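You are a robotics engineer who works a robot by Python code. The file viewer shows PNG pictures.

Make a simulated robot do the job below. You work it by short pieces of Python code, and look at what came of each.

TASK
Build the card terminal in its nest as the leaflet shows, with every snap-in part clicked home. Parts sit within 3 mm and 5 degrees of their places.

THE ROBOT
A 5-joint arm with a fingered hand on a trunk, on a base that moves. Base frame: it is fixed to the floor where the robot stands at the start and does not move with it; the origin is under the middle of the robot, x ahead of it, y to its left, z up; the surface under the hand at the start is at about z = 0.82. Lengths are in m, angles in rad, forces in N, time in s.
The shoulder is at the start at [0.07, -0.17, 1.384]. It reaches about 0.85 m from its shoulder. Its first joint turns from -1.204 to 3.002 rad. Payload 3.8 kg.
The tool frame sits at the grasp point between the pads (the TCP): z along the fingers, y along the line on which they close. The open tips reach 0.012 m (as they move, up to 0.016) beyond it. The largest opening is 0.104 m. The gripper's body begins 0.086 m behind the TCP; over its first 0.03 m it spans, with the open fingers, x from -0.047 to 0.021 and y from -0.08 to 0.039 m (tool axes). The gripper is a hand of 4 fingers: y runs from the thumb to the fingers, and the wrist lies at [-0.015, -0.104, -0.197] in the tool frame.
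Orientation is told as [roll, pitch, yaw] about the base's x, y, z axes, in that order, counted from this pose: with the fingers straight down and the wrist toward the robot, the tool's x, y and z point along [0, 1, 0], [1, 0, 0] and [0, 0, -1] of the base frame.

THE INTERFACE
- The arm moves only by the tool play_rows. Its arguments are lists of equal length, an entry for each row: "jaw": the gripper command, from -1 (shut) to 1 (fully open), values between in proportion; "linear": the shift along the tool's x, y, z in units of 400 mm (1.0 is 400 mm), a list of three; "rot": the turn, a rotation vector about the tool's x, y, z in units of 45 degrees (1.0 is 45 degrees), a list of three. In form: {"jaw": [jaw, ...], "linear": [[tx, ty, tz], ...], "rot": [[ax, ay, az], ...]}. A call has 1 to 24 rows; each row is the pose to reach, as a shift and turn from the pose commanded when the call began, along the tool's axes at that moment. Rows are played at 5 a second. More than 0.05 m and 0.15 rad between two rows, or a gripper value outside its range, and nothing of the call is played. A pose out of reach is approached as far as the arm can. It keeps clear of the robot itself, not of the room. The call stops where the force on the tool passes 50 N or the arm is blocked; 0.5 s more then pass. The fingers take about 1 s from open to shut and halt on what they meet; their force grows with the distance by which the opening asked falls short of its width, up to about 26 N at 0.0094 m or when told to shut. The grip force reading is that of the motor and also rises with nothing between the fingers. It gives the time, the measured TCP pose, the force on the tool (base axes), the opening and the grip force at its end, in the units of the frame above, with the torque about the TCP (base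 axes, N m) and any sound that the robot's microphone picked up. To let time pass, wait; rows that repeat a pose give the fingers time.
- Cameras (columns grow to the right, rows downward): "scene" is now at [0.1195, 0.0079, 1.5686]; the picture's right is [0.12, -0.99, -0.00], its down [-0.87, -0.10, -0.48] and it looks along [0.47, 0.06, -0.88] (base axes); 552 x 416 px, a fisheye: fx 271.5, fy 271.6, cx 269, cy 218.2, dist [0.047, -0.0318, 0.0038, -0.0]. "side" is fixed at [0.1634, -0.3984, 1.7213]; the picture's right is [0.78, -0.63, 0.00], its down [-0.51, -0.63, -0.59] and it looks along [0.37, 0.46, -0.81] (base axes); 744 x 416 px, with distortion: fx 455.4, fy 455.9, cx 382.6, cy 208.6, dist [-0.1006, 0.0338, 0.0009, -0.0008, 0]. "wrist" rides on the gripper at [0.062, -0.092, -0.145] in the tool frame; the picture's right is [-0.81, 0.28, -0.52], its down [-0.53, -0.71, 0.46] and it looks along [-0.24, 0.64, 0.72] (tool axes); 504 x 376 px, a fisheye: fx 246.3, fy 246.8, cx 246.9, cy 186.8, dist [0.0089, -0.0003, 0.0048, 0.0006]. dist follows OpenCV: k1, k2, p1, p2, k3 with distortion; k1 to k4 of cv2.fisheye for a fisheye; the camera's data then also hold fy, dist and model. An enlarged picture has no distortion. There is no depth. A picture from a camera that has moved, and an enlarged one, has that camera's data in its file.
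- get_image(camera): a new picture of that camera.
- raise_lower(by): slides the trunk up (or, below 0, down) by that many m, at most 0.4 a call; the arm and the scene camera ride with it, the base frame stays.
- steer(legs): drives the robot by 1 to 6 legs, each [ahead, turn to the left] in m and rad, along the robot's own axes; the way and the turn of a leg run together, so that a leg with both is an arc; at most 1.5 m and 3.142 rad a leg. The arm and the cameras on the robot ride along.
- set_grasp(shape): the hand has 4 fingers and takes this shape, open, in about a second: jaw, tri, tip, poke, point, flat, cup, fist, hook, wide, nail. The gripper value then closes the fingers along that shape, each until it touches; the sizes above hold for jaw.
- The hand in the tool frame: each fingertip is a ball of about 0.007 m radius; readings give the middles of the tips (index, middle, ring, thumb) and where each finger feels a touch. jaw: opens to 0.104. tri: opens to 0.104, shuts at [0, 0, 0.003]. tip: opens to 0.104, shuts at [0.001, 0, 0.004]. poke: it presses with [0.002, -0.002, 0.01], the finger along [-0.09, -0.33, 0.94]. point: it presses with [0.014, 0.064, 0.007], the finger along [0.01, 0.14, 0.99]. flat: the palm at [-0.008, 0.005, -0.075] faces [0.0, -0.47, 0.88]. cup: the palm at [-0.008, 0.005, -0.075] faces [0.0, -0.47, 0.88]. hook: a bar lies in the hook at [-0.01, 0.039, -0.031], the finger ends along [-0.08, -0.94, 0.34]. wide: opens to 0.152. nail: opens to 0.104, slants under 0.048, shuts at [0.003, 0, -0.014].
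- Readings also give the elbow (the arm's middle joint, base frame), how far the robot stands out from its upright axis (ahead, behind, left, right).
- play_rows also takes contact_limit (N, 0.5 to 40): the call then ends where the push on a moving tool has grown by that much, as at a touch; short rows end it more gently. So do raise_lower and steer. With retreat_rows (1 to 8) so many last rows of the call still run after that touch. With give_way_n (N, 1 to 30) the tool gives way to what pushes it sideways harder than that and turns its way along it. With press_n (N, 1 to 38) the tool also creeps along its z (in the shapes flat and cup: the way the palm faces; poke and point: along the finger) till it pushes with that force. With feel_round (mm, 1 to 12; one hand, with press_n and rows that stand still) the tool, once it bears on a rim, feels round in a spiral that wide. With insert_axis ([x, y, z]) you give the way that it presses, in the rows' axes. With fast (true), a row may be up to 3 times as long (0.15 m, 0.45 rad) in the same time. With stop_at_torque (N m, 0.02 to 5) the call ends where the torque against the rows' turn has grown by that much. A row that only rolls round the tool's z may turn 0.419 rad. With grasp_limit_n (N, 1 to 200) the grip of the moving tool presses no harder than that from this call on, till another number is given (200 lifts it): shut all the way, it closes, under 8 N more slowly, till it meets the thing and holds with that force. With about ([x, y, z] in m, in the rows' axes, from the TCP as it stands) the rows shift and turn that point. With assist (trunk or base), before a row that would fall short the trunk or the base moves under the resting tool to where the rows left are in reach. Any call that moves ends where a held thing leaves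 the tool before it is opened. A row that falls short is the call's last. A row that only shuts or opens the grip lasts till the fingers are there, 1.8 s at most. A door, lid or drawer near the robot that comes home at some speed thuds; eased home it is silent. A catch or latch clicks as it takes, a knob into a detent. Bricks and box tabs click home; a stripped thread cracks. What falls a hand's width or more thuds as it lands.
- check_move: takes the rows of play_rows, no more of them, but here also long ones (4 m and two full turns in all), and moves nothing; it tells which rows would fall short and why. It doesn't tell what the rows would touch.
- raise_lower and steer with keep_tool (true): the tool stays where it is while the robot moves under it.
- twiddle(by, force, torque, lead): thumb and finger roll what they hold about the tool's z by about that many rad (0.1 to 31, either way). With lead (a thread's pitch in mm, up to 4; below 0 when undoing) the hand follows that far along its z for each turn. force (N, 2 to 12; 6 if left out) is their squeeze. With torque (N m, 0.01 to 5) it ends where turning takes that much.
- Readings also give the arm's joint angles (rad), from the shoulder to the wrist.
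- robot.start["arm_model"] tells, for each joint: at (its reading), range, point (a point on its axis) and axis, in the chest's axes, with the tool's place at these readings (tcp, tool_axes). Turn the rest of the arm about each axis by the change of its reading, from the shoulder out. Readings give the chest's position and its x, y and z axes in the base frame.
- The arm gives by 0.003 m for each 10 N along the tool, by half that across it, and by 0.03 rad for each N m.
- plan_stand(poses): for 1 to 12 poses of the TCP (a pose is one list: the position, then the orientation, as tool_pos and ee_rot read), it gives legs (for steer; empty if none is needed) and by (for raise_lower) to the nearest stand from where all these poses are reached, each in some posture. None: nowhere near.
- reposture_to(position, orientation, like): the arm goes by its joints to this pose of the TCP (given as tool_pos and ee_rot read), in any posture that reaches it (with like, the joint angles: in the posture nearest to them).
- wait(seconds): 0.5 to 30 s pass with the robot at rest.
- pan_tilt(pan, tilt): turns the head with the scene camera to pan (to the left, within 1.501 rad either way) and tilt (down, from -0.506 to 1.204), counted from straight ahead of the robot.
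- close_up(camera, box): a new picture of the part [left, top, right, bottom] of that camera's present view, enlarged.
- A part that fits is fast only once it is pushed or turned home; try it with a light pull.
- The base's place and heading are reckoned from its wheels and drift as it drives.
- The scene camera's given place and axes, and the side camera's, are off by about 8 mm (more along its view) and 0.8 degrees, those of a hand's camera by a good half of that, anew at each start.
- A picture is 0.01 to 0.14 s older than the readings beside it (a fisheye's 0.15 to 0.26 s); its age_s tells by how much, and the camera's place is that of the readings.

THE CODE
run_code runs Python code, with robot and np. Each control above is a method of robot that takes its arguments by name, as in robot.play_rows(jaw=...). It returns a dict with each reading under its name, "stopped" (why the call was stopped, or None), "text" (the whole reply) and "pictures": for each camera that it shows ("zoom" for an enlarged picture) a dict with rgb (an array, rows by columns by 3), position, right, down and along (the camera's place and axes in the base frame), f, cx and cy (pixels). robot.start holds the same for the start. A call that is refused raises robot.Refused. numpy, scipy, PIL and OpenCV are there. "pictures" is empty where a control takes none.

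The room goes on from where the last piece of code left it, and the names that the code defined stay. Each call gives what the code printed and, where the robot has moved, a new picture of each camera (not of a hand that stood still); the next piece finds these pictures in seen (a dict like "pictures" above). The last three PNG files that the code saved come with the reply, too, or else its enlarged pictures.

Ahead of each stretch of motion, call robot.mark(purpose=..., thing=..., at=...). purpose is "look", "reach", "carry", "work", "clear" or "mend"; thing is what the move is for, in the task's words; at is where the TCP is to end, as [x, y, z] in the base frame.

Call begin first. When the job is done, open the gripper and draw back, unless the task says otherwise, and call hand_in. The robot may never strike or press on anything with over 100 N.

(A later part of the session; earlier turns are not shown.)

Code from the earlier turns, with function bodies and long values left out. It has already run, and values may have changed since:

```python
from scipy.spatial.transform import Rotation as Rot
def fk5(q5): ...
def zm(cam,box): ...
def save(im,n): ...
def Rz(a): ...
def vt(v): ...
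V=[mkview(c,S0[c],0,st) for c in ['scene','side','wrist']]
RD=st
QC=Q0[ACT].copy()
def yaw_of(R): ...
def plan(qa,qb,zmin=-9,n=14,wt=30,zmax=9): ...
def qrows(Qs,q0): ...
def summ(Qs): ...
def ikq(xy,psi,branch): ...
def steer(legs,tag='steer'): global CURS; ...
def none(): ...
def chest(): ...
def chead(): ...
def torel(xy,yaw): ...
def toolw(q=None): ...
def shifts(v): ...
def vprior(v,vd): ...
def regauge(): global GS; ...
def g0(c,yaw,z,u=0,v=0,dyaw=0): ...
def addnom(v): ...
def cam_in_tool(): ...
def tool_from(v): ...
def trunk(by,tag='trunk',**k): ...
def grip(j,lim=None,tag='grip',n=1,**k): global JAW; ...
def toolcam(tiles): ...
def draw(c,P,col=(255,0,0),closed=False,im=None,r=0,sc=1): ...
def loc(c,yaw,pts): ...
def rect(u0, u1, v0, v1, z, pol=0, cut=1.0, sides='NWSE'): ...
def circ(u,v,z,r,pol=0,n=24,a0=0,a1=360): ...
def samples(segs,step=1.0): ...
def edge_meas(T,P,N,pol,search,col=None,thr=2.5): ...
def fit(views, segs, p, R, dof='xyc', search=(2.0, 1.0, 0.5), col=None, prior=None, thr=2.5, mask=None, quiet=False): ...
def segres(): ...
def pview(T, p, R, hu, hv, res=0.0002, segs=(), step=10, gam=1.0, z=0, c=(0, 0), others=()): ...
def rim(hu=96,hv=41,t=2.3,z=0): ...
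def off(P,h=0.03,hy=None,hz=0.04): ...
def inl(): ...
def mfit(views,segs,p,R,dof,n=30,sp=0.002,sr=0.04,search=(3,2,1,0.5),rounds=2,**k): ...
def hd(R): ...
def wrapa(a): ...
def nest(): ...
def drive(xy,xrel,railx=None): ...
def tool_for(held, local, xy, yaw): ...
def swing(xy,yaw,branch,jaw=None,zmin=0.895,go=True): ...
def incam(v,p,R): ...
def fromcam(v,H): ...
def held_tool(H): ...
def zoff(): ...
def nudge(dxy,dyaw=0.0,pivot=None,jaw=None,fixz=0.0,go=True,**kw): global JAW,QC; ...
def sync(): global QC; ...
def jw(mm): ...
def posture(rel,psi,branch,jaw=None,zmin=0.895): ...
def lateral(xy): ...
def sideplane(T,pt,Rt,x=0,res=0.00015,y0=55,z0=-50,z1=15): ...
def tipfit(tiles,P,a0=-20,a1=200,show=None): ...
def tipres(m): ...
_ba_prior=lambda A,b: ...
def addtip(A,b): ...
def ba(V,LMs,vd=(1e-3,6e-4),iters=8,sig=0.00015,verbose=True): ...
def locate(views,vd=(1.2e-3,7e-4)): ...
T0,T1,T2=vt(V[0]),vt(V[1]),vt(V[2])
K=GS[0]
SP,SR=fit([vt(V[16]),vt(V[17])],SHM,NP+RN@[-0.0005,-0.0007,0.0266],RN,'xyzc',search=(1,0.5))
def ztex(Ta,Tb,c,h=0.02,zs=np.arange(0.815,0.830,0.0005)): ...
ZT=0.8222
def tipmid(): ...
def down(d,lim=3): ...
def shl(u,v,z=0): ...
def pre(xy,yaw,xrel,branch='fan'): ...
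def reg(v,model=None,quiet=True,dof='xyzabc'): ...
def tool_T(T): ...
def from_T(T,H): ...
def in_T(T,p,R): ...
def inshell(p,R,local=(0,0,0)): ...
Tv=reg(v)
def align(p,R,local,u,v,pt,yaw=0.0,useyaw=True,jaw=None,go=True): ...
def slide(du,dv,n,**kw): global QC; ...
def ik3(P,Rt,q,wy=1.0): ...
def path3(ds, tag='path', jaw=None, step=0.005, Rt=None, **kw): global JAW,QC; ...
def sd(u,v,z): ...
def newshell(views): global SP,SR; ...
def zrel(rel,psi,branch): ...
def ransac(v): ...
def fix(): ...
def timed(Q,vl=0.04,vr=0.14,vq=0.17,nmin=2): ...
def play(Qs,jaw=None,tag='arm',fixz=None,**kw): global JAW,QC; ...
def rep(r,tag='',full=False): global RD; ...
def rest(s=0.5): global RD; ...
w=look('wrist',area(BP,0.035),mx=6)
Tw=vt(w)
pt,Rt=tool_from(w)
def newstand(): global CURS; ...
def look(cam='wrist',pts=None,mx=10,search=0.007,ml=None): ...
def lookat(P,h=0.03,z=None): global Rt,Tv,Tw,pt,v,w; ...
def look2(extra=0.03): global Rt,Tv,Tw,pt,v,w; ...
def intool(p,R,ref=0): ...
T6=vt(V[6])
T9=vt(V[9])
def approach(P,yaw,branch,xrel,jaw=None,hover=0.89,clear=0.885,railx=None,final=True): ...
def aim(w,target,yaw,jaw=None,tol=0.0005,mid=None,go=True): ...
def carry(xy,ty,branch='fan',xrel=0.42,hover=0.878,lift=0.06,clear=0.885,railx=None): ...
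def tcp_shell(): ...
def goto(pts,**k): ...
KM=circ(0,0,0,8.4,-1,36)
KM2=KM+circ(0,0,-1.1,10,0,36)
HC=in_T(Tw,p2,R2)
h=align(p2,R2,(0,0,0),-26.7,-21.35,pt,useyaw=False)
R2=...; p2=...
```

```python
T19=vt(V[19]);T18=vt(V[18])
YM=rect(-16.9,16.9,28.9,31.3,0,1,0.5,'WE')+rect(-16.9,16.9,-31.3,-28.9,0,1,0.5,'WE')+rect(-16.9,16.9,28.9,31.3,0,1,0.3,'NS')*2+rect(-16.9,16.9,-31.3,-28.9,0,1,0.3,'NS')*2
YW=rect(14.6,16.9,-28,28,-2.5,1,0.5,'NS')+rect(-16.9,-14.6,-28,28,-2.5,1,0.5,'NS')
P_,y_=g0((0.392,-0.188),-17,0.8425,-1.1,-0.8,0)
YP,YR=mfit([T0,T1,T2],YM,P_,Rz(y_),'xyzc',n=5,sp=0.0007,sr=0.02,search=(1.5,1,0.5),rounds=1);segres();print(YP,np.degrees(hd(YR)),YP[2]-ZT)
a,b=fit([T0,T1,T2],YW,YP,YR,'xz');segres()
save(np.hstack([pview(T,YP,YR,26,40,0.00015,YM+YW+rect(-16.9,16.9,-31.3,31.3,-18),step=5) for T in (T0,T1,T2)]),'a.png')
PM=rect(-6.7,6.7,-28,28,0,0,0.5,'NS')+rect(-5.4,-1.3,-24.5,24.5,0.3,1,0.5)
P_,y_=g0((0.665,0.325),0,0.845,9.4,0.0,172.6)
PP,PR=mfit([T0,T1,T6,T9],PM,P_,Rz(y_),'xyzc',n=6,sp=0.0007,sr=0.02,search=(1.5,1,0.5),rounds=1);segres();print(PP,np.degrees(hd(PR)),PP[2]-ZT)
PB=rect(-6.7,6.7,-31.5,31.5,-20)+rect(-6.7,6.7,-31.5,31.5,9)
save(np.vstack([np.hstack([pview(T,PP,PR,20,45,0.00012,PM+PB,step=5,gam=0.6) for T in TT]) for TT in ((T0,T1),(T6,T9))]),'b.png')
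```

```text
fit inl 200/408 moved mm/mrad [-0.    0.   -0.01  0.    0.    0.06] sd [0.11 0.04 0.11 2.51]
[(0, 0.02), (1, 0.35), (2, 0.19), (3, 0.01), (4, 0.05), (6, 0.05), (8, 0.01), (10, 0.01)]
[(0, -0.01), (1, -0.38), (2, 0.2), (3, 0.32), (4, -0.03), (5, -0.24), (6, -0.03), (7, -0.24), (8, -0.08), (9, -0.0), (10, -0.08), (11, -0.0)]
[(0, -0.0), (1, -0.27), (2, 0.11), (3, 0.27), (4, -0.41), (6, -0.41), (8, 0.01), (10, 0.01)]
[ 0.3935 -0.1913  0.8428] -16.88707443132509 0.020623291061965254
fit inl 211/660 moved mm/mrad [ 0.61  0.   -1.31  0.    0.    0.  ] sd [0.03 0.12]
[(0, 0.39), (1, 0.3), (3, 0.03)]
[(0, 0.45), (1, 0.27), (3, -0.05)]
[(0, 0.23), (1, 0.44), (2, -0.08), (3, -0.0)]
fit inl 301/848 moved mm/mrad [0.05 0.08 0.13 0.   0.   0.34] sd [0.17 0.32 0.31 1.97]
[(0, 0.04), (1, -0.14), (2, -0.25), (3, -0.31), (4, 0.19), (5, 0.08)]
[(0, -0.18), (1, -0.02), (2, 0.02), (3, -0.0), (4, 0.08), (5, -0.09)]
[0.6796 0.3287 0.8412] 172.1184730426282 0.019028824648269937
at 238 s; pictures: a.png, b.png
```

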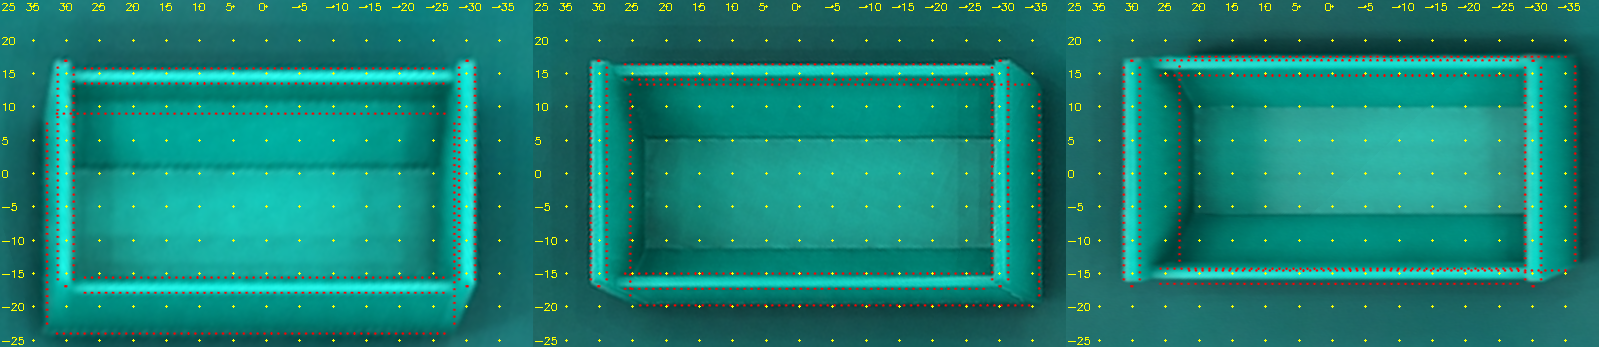

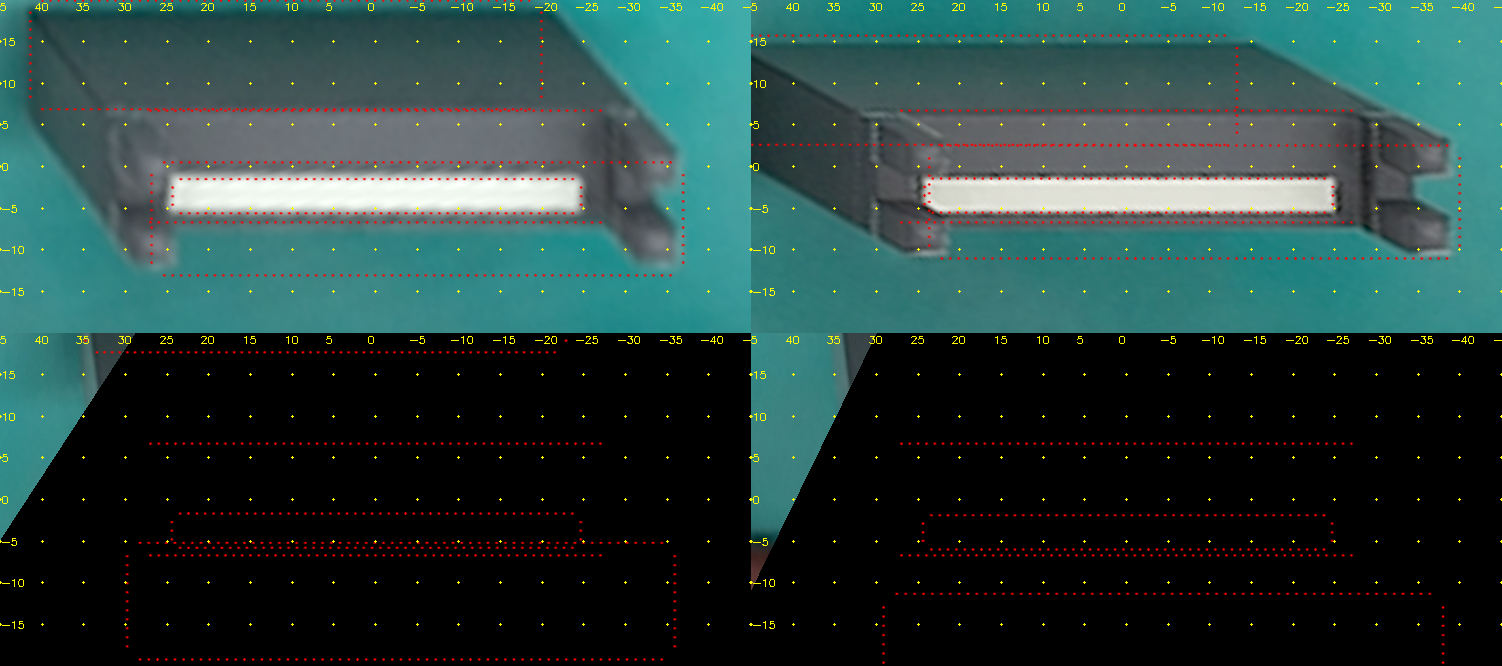

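```python
YM=rect(-16.9,16.9,29.0,31.3,0,1,0.5,'WE')+rect(-16.9,16.9,-31.3,-29.0,0,1,0.5,'WE')+rect(14.7,16.9,-28,28,-2.7,1,0.5,'NS')+rect(-16.9,-14.7,-28,28,-2.7,1,0.5,'NS')
G=YP+YR@np.array([-15.8,0,-5.0])*K/1000
robot.mark(purpose='reach',thing='paper tray',at=[G[0],G[1],0.841])
approach(G,hd(YR)+np.pi,'fan',0.41,jaw=jw(14),hover=0.885,clear=0.88)
lookat(YP,0.035);p,R=mfit([Tw,Tv,T0,T1],YM,YP,YR,'xyzc',n=4,sp=0.0005,sr=0.01,search=(1.5,1,0.5),rounds=1);intool(p,R,np.pi);print(p-YP)
save(np.hstack([pview(T,p,R,26,40,0.00015,YM,step=5) for T in (Tw,Tv)]),'a.png')
```

```text
trunk [0.4865, 0.0305, 0.9065] F [0.1, 0.2, 1.0] w 0.0 g 9.6 
  chest z 1.2257 moved 0.0563 dq [ -5.  -3.   5. -10.  -3.]
drive -0.201 turn 0.000 lat 0.002
steer [0.4834, -0.1767, 0.9088] F [-0.7, 0.7, -0.5] w 0.0 g 9.0 
  odo [0.0457, -0.5854, 1.55] chest [0.0457, -0.5868, 1.2267] q [-1.021, 2.169, 0.0, 1.314, 0.0, 1.084, 0.796]
rest z 0.909 w 0.0 g 8.9 ['mean force: [-0.05, 0.08, 0.35]']
fix 164 145 160 good 140 stand [ -2.7  11.4 -32.4] chest [ 0.0239 -0.577   1.2267] heading 86.9
5 rows; min [ 0.4091 -0.4195 -0.339 ] max [ 0.4238 -0.3325 -0.3194] tilt 0.1
goal rel [ 0.4091 -0.3325] psi 76.2 [-0.9108  2.1431  1.7468  0.5932  1.0283] z 0.888 zmin 0.888 slope [1.2697 0.3848]
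arm [0.3875, -0.1864, 0.8858] F [-0.8, 0.2, -0.7] w 0.012 g 0.1 
  dq [-2. -1.  4. -5. -3.] chest z 1.2267
rest z 0.886 w 0.012 g 0.1 ['mean force: [-0.1, 0.03, -0.18]']
scene 135 135 good 129 d [ 2.   0.5 -0.4  0.   0.3  0.4] stand [ -3.   11.3 -32.3]
wrist 13 12 good 8 d [-0.  -1.3  0.7 -0.3  0.3 -0.2] stand [ -2.4  11.1 -32.7]
fit inl 585/1392 moved mm/mrad [ 0.   -0.03  0.03  0.    0.   -0.08] sd [0.02 0.04 0.06 1.38]
 in tool [ -1.44 -15.15  44.03] yaw -0.11 slope u,v 0.0 0.0 tips [[0.4, 13.7, 3.9], [0.2, -15.6, 3.3]]
[ 0.0006 -0.0002 -0.0007]
at 255 s; pictures: scene, wrist, side, a.png
```

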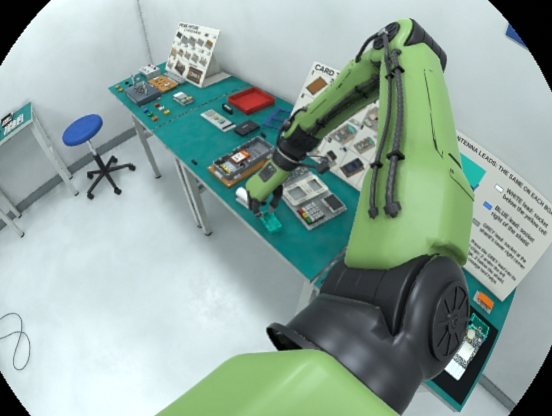

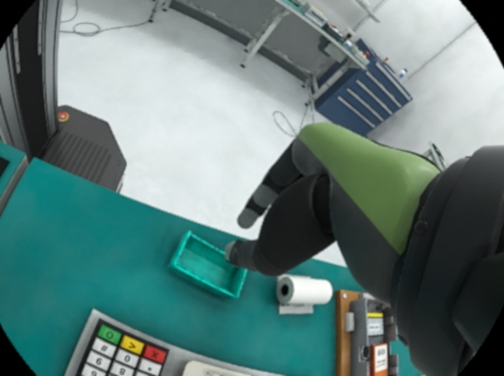

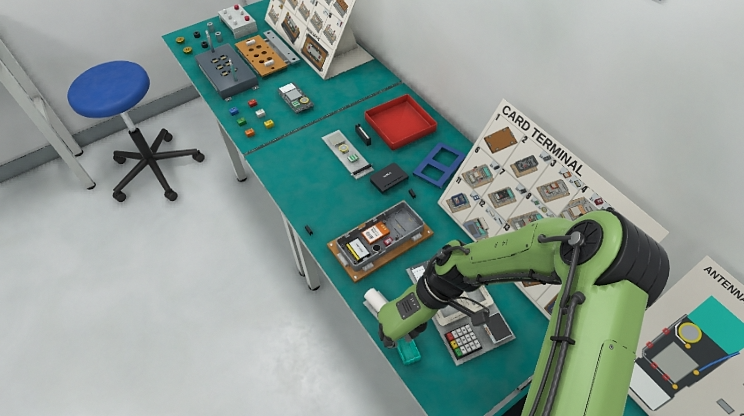

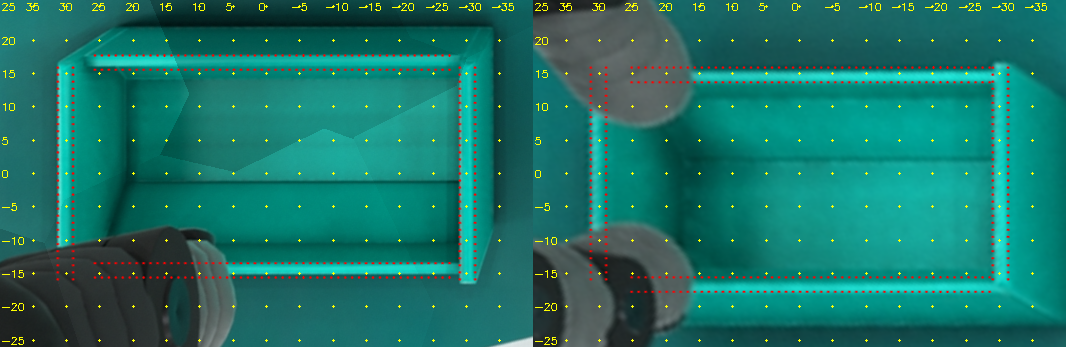

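```python
import inspect
print(p, np.degrees(hd(R)), toolw())
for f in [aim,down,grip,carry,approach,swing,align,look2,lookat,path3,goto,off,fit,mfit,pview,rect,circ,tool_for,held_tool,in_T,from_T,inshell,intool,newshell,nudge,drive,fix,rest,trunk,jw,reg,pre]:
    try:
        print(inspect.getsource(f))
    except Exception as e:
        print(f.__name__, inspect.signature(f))
none()
```

```text
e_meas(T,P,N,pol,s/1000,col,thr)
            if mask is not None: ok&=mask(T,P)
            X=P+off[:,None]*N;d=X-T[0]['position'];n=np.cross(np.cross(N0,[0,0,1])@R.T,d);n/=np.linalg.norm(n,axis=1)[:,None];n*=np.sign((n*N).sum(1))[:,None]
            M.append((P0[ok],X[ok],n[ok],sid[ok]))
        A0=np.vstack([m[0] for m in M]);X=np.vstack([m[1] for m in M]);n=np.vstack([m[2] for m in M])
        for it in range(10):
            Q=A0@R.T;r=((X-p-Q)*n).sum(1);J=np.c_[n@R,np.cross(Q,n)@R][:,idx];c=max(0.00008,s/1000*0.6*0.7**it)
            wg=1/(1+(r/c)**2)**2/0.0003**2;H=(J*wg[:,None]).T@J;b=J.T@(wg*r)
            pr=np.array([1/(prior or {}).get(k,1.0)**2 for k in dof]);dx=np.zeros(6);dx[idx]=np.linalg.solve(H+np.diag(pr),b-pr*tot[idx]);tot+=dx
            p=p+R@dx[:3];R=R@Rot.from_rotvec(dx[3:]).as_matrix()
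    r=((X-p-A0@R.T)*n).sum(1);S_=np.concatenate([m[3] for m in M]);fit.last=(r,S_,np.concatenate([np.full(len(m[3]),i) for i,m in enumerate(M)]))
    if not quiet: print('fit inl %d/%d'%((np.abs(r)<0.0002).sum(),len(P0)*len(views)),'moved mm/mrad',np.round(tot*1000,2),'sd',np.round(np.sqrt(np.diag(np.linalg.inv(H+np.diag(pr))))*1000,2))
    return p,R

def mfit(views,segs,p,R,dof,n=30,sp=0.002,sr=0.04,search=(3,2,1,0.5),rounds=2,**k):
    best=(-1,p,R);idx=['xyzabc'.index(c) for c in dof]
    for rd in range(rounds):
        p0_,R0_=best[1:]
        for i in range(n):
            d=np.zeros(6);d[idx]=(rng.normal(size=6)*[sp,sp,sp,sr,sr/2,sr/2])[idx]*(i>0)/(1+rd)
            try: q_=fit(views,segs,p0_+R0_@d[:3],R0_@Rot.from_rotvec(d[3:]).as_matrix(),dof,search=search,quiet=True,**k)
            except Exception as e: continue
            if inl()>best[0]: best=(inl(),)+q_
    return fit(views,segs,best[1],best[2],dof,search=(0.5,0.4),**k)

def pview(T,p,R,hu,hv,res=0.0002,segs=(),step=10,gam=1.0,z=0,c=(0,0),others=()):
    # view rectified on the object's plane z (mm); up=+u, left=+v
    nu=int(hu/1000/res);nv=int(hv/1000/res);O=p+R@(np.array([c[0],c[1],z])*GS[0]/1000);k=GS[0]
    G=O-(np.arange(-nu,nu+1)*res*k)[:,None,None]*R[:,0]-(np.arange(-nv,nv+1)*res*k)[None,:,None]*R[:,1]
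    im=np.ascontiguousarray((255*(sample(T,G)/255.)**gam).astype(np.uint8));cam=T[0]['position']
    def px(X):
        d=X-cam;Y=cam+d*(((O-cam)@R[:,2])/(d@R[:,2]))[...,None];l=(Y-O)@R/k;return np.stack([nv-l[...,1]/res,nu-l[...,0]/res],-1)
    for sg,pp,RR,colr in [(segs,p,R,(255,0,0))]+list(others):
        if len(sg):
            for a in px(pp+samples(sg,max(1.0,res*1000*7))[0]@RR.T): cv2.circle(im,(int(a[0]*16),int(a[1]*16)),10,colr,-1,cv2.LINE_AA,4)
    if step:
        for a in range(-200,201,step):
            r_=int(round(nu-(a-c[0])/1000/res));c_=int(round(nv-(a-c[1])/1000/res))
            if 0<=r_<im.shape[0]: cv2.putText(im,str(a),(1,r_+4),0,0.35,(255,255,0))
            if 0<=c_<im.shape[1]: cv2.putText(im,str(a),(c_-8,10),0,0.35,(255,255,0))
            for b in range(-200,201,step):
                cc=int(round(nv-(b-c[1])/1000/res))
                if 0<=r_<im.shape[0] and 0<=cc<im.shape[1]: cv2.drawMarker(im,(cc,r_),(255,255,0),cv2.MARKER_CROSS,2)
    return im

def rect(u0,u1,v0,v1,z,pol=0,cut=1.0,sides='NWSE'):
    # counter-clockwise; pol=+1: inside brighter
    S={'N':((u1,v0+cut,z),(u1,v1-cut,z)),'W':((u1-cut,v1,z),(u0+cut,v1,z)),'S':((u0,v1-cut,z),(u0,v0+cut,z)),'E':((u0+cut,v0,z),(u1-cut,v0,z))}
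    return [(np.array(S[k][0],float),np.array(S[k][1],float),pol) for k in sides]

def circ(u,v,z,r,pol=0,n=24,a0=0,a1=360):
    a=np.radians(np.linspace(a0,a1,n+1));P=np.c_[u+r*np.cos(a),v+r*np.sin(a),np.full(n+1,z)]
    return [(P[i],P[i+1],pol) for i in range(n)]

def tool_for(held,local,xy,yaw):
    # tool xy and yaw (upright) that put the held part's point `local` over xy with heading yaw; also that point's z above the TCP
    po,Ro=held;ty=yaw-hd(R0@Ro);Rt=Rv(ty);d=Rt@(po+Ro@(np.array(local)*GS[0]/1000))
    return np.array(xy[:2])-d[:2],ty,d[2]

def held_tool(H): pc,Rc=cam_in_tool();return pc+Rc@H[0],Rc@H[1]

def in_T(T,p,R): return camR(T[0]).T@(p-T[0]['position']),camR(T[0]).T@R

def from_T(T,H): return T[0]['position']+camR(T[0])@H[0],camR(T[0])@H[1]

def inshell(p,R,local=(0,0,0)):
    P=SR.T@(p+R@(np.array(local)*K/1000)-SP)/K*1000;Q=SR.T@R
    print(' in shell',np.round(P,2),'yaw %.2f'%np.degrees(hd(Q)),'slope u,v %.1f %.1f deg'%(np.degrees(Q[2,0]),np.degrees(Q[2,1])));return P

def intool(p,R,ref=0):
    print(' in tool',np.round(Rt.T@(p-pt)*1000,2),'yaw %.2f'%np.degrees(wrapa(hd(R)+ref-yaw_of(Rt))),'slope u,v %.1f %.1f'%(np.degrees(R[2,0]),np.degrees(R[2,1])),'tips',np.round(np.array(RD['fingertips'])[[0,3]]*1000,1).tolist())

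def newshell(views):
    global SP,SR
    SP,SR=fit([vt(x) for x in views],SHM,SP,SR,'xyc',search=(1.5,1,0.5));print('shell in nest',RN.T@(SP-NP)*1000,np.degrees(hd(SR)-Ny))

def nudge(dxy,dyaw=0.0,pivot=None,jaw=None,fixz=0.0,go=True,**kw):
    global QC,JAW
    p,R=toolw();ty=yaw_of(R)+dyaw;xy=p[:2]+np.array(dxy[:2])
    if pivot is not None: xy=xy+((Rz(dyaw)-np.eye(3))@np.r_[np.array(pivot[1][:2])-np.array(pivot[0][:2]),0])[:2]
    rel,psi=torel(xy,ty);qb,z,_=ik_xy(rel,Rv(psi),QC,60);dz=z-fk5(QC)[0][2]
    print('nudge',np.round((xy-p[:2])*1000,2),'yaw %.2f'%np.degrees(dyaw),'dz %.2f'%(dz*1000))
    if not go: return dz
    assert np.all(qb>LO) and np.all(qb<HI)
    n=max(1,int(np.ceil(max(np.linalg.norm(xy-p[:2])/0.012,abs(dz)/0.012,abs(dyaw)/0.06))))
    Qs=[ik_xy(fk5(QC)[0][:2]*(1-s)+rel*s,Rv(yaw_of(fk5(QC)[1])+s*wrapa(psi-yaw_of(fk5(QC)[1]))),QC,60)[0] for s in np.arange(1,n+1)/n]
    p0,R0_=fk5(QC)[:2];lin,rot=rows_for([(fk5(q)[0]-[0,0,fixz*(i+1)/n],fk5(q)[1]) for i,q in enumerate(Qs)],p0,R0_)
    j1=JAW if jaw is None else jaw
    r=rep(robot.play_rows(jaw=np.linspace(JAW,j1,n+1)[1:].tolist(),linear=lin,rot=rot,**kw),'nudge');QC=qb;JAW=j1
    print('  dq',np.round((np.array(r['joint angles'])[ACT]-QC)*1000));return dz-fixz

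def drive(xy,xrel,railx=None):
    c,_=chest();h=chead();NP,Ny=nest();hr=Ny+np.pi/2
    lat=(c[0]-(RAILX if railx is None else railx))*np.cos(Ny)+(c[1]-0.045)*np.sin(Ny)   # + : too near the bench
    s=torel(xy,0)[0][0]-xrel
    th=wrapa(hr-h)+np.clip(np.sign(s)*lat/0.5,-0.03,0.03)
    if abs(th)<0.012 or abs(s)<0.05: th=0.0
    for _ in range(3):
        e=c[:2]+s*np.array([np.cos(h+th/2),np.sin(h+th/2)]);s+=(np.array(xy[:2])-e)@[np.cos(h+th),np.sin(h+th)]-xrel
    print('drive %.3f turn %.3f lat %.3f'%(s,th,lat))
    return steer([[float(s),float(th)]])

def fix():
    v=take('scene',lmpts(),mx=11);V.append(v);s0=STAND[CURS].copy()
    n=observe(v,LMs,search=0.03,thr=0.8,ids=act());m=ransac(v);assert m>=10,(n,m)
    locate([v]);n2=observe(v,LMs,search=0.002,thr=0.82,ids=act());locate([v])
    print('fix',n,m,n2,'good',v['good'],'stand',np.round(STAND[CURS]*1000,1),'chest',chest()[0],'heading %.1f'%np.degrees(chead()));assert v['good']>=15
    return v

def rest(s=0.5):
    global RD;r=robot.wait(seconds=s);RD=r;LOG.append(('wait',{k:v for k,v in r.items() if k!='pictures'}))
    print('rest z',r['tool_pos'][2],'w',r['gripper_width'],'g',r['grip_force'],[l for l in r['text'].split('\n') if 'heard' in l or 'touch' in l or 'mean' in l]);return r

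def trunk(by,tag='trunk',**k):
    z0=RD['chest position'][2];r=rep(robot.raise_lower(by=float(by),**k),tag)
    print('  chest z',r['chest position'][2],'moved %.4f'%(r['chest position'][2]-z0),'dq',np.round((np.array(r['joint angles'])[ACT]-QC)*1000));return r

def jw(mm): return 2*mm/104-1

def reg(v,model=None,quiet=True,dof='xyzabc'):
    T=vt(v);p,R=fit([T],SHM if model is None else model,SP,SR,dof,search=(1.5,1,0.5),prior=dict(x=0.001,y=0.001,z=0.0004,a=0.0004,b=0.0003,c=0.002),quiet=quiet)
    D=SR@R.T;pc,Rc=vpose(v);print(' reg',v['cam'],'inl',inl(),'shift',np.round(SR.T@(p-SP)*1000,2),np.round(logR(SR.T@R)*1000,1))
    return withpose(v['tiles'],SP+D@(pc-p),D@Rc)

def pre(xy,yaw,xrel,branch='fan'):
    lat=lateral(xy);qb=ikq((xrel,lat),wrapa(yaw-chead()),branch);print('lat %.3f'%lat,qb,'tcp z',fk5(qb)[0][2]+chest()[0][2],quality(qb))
at 255 s; pictures: none, as the robot has not moved
```

```python
print(p, np.degrees(hd(R)), toolw())
none()
```

```text
[ 0.3941 -0.1915  0.8421] -16.896889141536303 (array([ 0.3783, -0.187 ,  0.8876]), array([[-0.2908, -0.9568, -0.0002],
       [-0.9568,  0.2908, -0.0001],
       [ 0.0001,  0.0002, -1.    ]]))
at 255 s; pictures: none, as the robot has not moved
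```

```python
print(YM)
none()
```

```text
[(array([16.4, 31.3,  0. ]), array([-16.4,  31.3,   0. ]), 1), (array([-16.4,  29. ,   0. ]), array([16.4, 29. ,  0. ]), 1), (array([ 16.4, -29. ,   0. ]), array([-16.4, -29. ,   0. ]), 1), (array([-16.4, -31.3,   0. ]), array([ 16.4, -31.3,   0. ]), 1), (array([ 16.9, -27.5,  -2.7]), array([16.9, 27.5, -2.7]), 1), (array([14.7, 27.5, -2.7]), array([ 14.7, -27.5,  -2.7]), 1), (array([-14.7, -27.5,  -2.7]), array([-14.7,  27.5,  -2.7]), 1), (array([-16.9,  27.5,  -2.7]), array([-16.9, -27.5,  -2.7]), 1)]
at 255 s; pictures: none, as the robot has not moved
```

```python
G=p+R@np.array([-15.8,0,-5.0])*K/1000
robot.mark(purpose='reach',thing='paper tray',at=G.tolist())
z=aim(w,G,hd(R)+np.pi);print(z,G)
down(z-G[2],3);rest()
p_old,R_old=p.copy(),R.copy()
lookat(p,0.04)
p,R=fit([Tw,Tv],YM,p,R,'xyc',search=(2,1,0.5));intool(p,R,np.pi)
print((p-p_old)*1000)
save(np.hstack([pview(Tw,p,R,40,45,0.00015,YM),pview(Tv,p,R,40,45,0.00015,YM)]),'a.png')
```

```text
nudge [-1.14  2.24] yaw -0.11 dz 3.16
nudge [0.385, -0.1849, 0.8889] F [0.6, -0.3, 0.1] w 0.012 g 0.1 
  dq [-0.  0.  3. -6. -5.]
0.8857174266121097 [ 0.3789 -0.1869  0.8371]
trunk [0.3852, -0.1845, 0.8405] F [-0.3, 0.1, 1.4] w 0.012 g 0.1 
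  chest z 1.1776 moved -0.0491 dq [-0.  0.  5. -8. -5.]
rest z 0.8404 w 0.012 g 0.1 ['mean force: [0.04, -0.02, 0.17]']
scene 124 128 good 124 d [ 1.9  0.6 -0.4  0.   0.   0. ] stand [ -3.   11.4 -32.3]
wrist 4 7 good 6 d [-0.7  0.5  0.  -0.3  0.8 -0.7] stand [ -1.2  11.2 -33.8]
fit inl 215/696 moved mm/mrad [0.   0.13 0.   0.   0.   2.39] sd [0.04 0.05 2.48]
 in tool [ -0.07 -17.37   0.09] yaw 0.12 slope u,v 0.0 0.0 tips [[0.4, 13.7, 3.9], [0.2, -15.6, 3.3]]
[0.0435 0.126  0.    ]
at 259 s; pictures: scene, wrist, side, a.png
```

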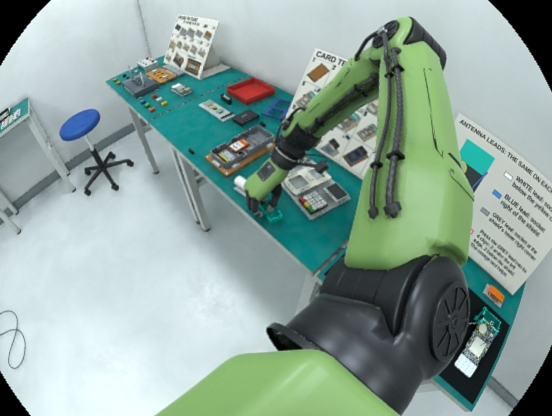

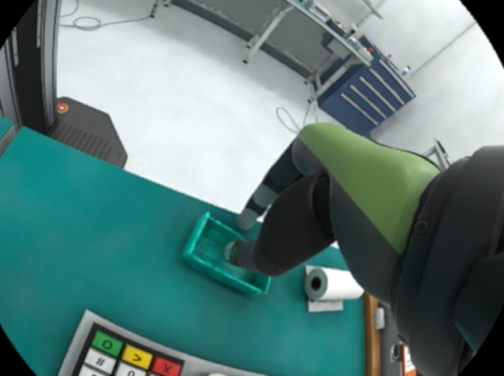

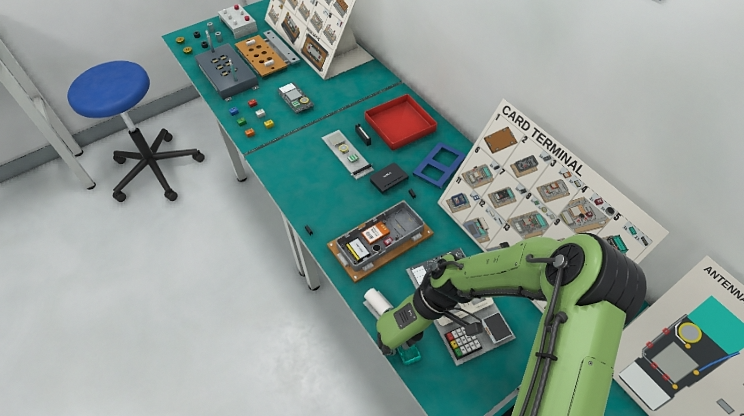

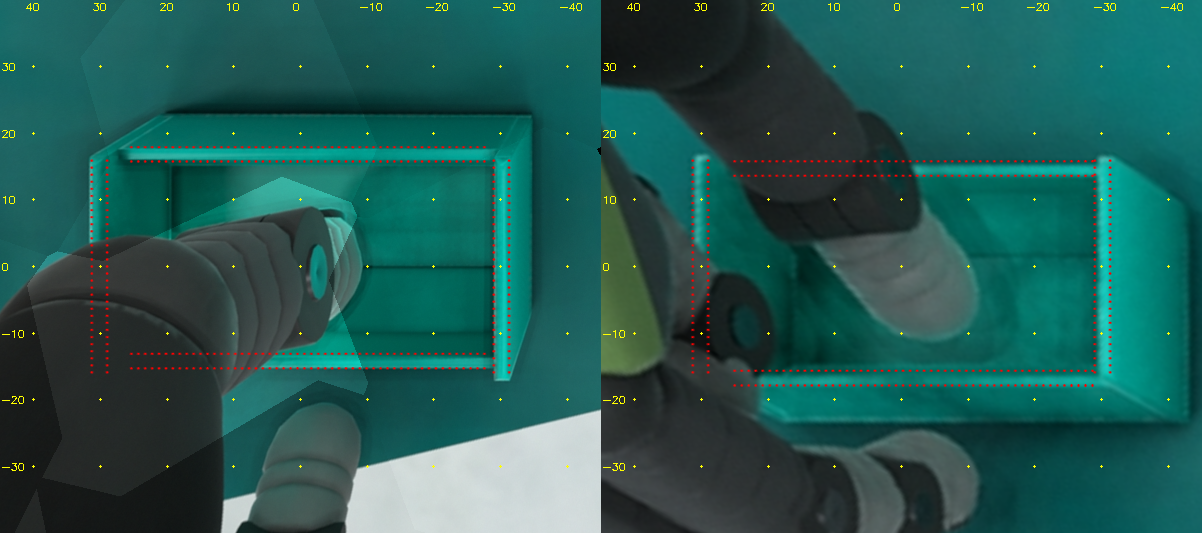

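```python
grip(-1,9);rest()
lookat(p,0.04)
p,R=fit([Tw,Tv],YM,p,R,'xyzabc',search=(2,1,0.5),prior=dict(z=0.0005,a=0.02,b=0.03));intool(p,R,np.pi)
save(np.hstack([pview(Tw,p,R,40,45,0.00015,YM),pview(Tv,p,R,40,45,0.00015,YM)]),'a.png')
```

```text
grip [0.3851, -0.1848, 0.8406] F [0.6, 0.8, 1.0] w 0.0 g 9.1 | mean force: [-0.39, 0.03, 0.26] | touch: [[0.0002, -0.0006, 0.0041], -, -, [0.0, -0.0015, 0.0041]]
  tips [[1.8, 4.3, 4.8], [-9.4, -3.3, -48.3], [-24.8, -6.2, -56.0], [-0.1, -8.9, 4.0]]
rest z 0.8405 w 0.0 g 9.5 ['mean force: [-0.03, 0.04, 0.32]', 'touch: [[0.0027, -0.0006, 0.0045], -, -, [0.0009, -0.0017, 0.0032]]']
scene 125 128 good 124 d [ 1.8  0.6 -0.4 -0.  -0.  -0. ] stand [ -2.8  11.4 -32.4]
wrist 4 7 good 6 d [-0.6  0.3 -0.  -0.3  0.8 -0.6] stand [ -1.1  11.3 -33.7]
fit inl 85/696 moved mm/mrad [ 0.19  1.14 -0.16  0.69 -6.06 59.63] sd [ 0.09  0.11  0.17  6.89 11.23  7.1 ]
 in tool [ -1.23 -17.26   0.24] yaw 3.55 slope u,v 0.3 -0.0 tips [[2.5, 3.6, 4.0], [-0.1, -8.9, 4.0]]
at 261 s; pictures: scene, wrist, side, a.png
```

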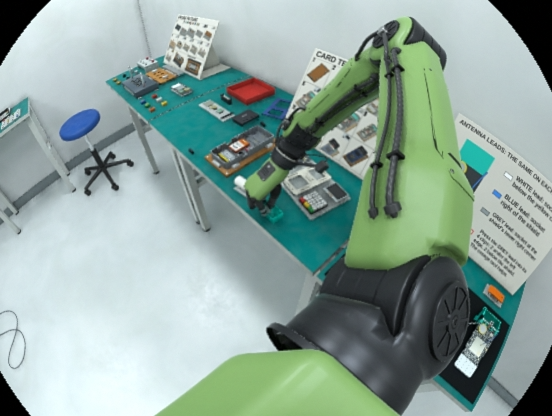

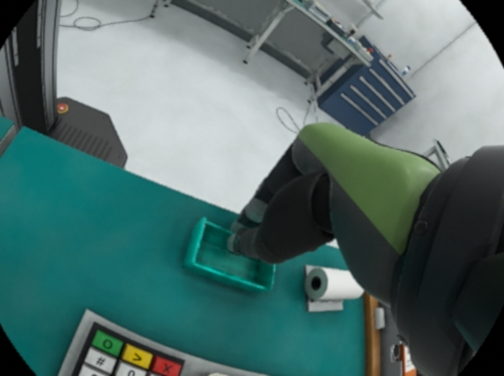

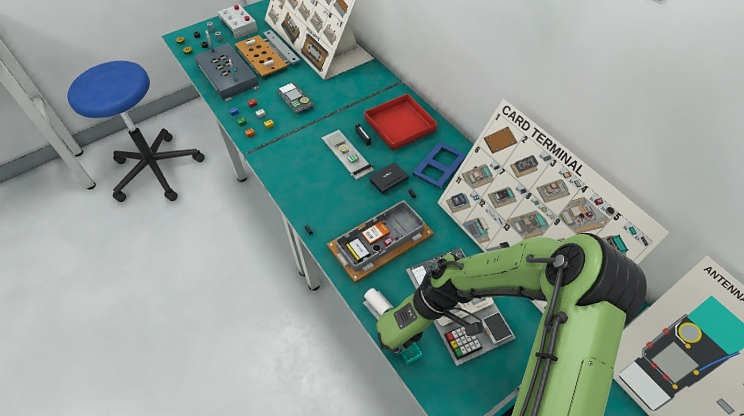

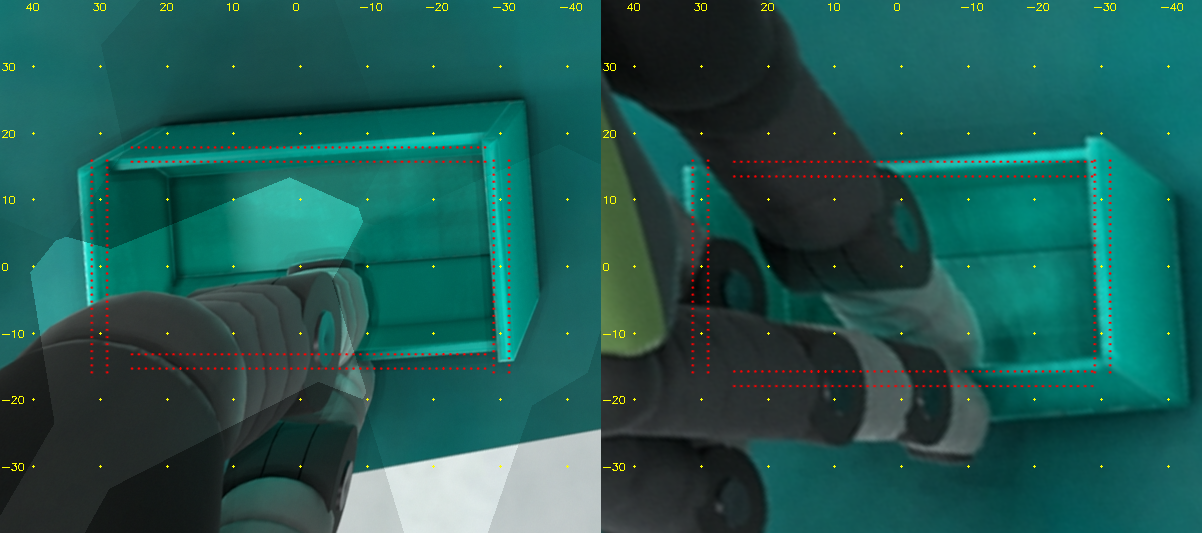

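```python
p,R=mfit([Tw,Tv],YM,p,R@Rz(0.06),'xyc',n=15,sr=0.06);intool(p,R,np.pi)
rest(0.5);lookat(p,0.04)
p,R=mfit([Tw,Tv],YM,p,R,'xyc',n=15,sr=0.06);intool(p,R,np.pi)
p,R=fit([Tw,Tv],YM,p,R,'xyzabc',search=(1,0.5),prior=dict(z=0.0005,a=0.02,b=0.03));intool(p,R,np.pi)
save(np.hstack([pview(Tw,p,R,40,45,0.00015,YM),pview(Tv,p,R,40,45,0.00015,YM)]),'a.png')
```

```text
fit inl 176/696 moved mm/mrad [0.   0.   0.   0.   0.   0.03] sd [0.05 0.06 2.39]
 in tool [ -1.88 -17.61   0.24] yaw 8.27 slope u,v 0.3 -0.0 tips [[2.5, 3.6, 4.0], [-0.1, -8.9, 4.0]]
rest z 0.8404 w 0.0 g 9.2 ['mean force: [-0.14, 0.16, 0.36]', 'touch: [[0.0009, -0.0003, 0.0044], -, -, [0.0002, -0.0025, 0.004]]']
scene 126 129 good 124 d [ 1.9  0.6 -0.4 -0.  -0.  -0. ] stand [ -3.   11.3 -32.4]
wrist 2 7 good 6 d [-0.7  0.3 -0.  -0.2  0.8 -0.7] stand [ -1.2  11.2 -33.8]
fit inl 175/696 moved mm/mrad [0.   0.   0.   0.   0.   0.01] sd [0.05 0.06 2.3 ]
 in tool [ -2.19 -17.65   0.24] yaw 8.01 slope u,v 0.3 -0.0 tips [[2.5, 3.6, 4.0], [-0.1, -8.9, 4.0]]
fit inl 212/696 moved mm/mrad [  0.03  -0.07   0.25   5.21 -16.71  -8.41] sd [0.04 0.07 0.09 3.45 5.21 2.59]
 in tool [ -2.13 -17.68  -0.01] yaw 7.52 slope u,v 1.3 0.3 tips [[2.5, 3.6, 4.0], [-0.1, -8.9, 4.0]]
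at 261 s; pictures: scene, wrist, side, a.png
```

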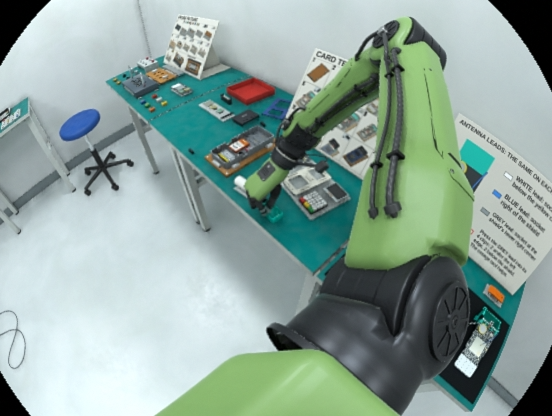

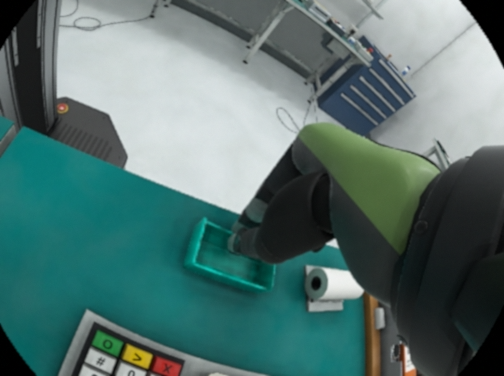

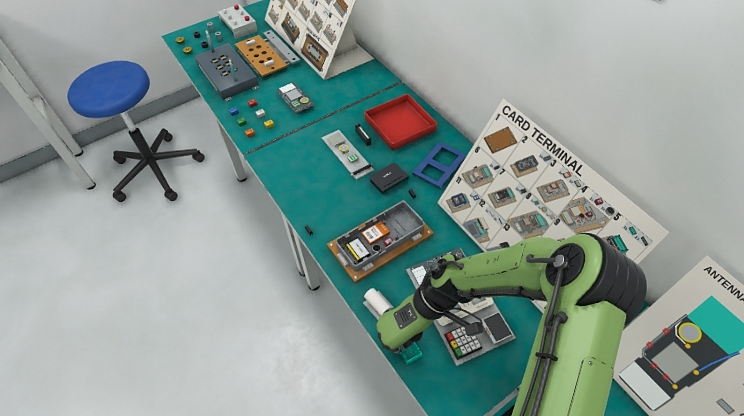

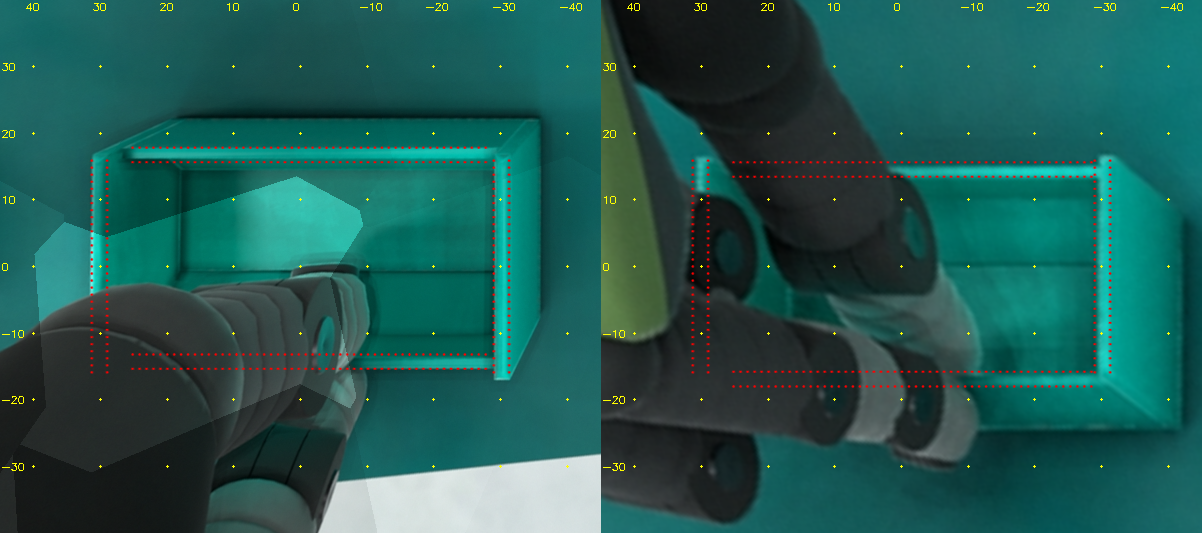

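```python
def carry(xy,ty,branch='fan',xrel=0.42,hover=0.878,lift=0.06,clear=0.885,railx=None,thin=False):
    lat=lateral(xy);psi=wrapa(ty-chead());qb=ikq((xrel,lat),psi,branch);Q=plan(QC,qb);zr=np.array([fk5(q)[0][2] for q in Q])
    trunk(max(lift,clear+0.008-zr.min()-chest()[0][2]));rest()
    assert RD['grip_force']>2 and (thin or RD['gripper_width']>0.0003),'nothing held'
    if thin: assert np.linalg.norm(np.subtract(*np.array(RD['fingertips'])[[0,3]]))>thin,'nothing held'
    if abs(torel(xy,0)[0][0]-xrel)>0.02: drive(xy,xrel,railx);rest(1.0);fix()
    Qs=swing(xy,ty,branch,go=False);zr=np.array([fk5(q)[0][2] for q in Qs]);need=clear-0.006-(zr.min()+chest()[0][2])
    if need>0: trunk(need+0.004)
    play(Qs)
    if toolw()[0][2]>hover+0.012: trunk(hover-toolw()[0][2])
    rest()
HC=in_T(Tw,p,R);off(YP,0.035,0.05)
xy,ty,dz=tool_for(held_tool(HC),[0,0,0],shl(74.7,0),hd(SR));print(xy,np.degrees(ty),dz)
pre(xy,ty,0.42)
robot.mark(purpose='carry',thing='paper tray',at=[*xy,0.858])
carry(xy,ty,hover=0.888,clear=0.895,thin=0.012)
look2()
p,R=from_T(Tw,HC)
p,R=mfit([Tw,Tv],YM,p,R,'xyzabc',n=15,sp=0.001,prior=dict(z=0.003,a=0.05,b=0.1));intool(p,R,np.pi);inshell(p,R);inshell(p,R,(0,0,-19.5))
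save(np.hstack([pview(Tw,p,R,40,45,0.00015,YM),pview(Tv,p,R,40,45,0.00015,YM)]),'a.png')
```

```text
[0.5694 0.0367] 169.29778906083186 1.2594093727807953e-05
lat -0.509 [-1.0296  2.0939  1.0178  1.313   0.8352] tcp z 0.8940097350004741 (np.float64(0.08065401007899617), array([ 1.8275, -0.9968]), np.float64(0.1222833739791227))
trunk [0.3859, -0.1843, 0.9014] F [0.1, 0.6, -1.1] w 0.0 g 8.7 | touch: [[0.0011, 0.0029, 0.0036], -, -, [0.0005, 0.0008, 0.0022]]
  chest z 1.2394 moved 0.0618 dq [-2. -2.  2. -2. -7.]
rest z 0.9018 w 0.0 g 9.1 ['mean force: [0.43, -0.32, -0.37]', 'touch: [[0.0006, 0.0031, 0.0045], -, -, [0.0001, 0.0009, 0.0031]]']
Traceback (most recent call last):
  File "code98", line 16, in <module>
    carry(xy,ty,hover=0.888,clear=0.895,thin=0.012)
    ~~~~~^^^^^^^^^^^^^^^^^^^^^^^^^^^^^^^^^^^^^^^^^^
  File "code98", line 5, in carry
    if thin: assert np.linalg.norm(np.subtract(*np.array(RD['fingertips'])[[0,3]]))>thin,'nothing held'
                    ^^^^^^^^^^^^^^^^^^^^^^^^^^^^^^^^^^^^^^^^^^^^^^^^^^^^^^^^^^^^^^^^^^^^
AssertionError: nothing held
at 263 s; pictures: scene, wrist, side
```

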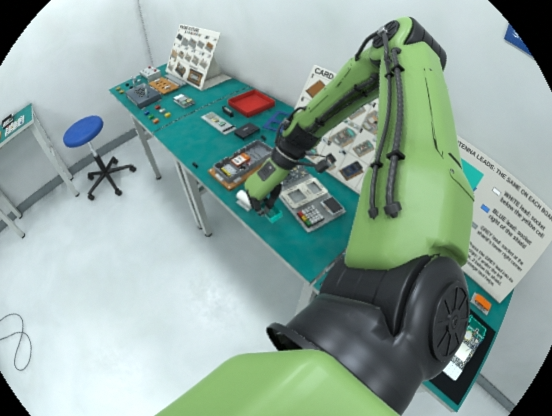

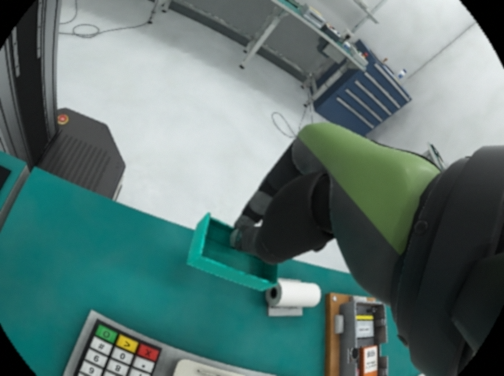

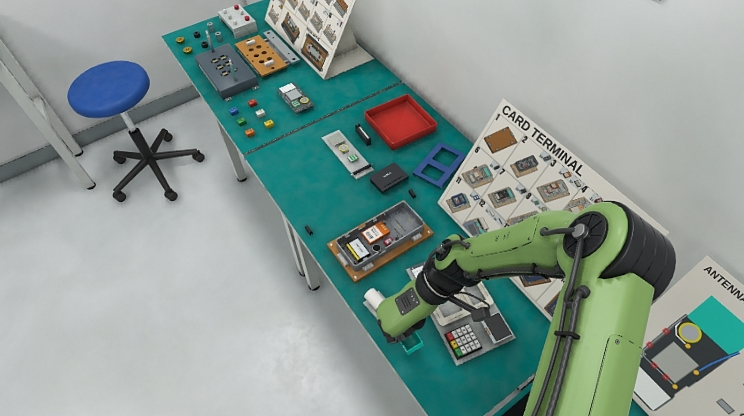

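```python
print(np.array(RD['fingertips'])[[0,3]])
lookat(toolw()[0]+[0.016,-0.004,-0.005],0.04)
p,R=from_T(Tw,HC)
YM2=YM+[(np.array([16.9,31.3,-19.5]),np.array([16.9,-31.3,-19.5]),0)]
best=None
for b in [-0.2,0,0.1,0.2,0.3,0.4]:
    piv=p+R@np.array([-15.8,0,-5])*K/1000;R1=R@Rot.from_rotvec([0,b,0]).as_matrix();p1=piv-R1@np.array([-15.8,0,-5])*K/1000
    q=mfit([Tw,Tv],YM,p1,R1,'xyzabc',n=8,sp=0.002,sr=0.08,rounds=1,quiet=True);s=inl();print(b,s)
    if best is None or s>best[0]: best=(s,)+q
p,R=best[1:];intool(p,R,np.pi)
save(np.hstack([pview(Tw,p,R,40,45,0.00015,YM),pview(Tv,p,R,40,45,0.00015,YM)]),'a.png')
save(zm('wrist',[170,190,300,300])['rgb'],'b.png')
```

```text
[[ 0.0003  0.0065  0.0042]
 [-0.0002 -0.004   0.0032]]
scene 141 139 good 131 d [ 2.1  0.9 -0.7  0.   0.2  0.2] stand [ -3.7  11.4 -32.6]
wrist 13 15 good 8 d [ 0.4 -0.6 -1.1 -0.1  0.6 -0.7] stand [ -3.   11.2 -32.1]
-0.2 92
0 45
0.1 113
0.2 50
0.3 42
0.4 76
 in tool [ -2.32 -18.37   1.34] yaw 7.18 slope u,v -5.3 -1.0 tips [[0.3, 6.5, 4.2], [-0.2, -4.0, 3.2]]
at 263 s; pictures: a.png, b.png
```

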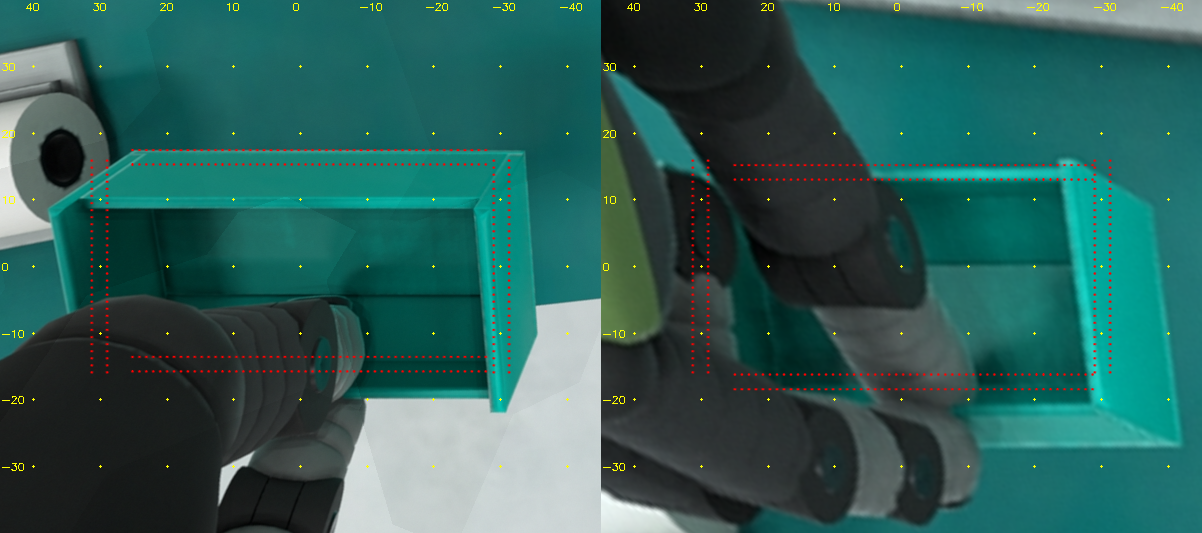

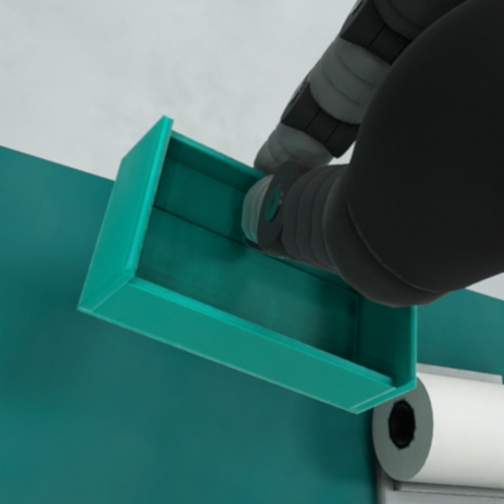

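```python
p0,R0h=from_T(Tw,HC)
res=[]
for b in [-0.45,-0.35,-0.25,-0.15]:
  for du in [-3,-1]:
    for yw in [0,-0.13]:
        piv=p0+R0h@np.array([-15.8+du,0,-5])*K/1000;R1=R0h@Rz(yw)@Rot.from_rotvec([0,b,0]).as_matrix();p1=piv-R1@np.array([-15.8,0,-5])*K/1000
        try: q=mfit([Tw,Tv],YM,p1,R1,'xyzabc',n=5,sp=0.001,sr=0.04,rounds=1,quiet=True)
        except Exception as e: continue
        res.append((inl(),)+q)
res.sort(key=lambda x:-x[0]);print([r[0] for r in res])
p,R=mfit([Tw,Tv],YM,res[0][1],res[0][2],'xyzabc',n=15,sp=0.001,sr=0.04);intool(p,R,np.pi)
save(np.hstack([pview(Tw,p,R,40,45,0.00015,YM),pview(Tv,p,R,40,45,0.00015,YM)]),'a.png')
```

```text
[202, 157, 124, 110, 110, 107, 82, 80, 79, 78, 75, 71, 66, 64, 59, 52]
fit inl 194/696 moved mm/mrad [ 0.02  0.05  0.09  6.98  5.53 -4.51] sd [ 0.06  0.09  0.16  4.36 10.46  3.29]
 in tool [ -3.42 -13.67  -2.23] yaw 6.34 slope u,v 13.1 0.3 tips [[0.3, 6.5, 4.2], [-0.2, -4.0, 3.2]]
at 263 s; pictures: a.png
```

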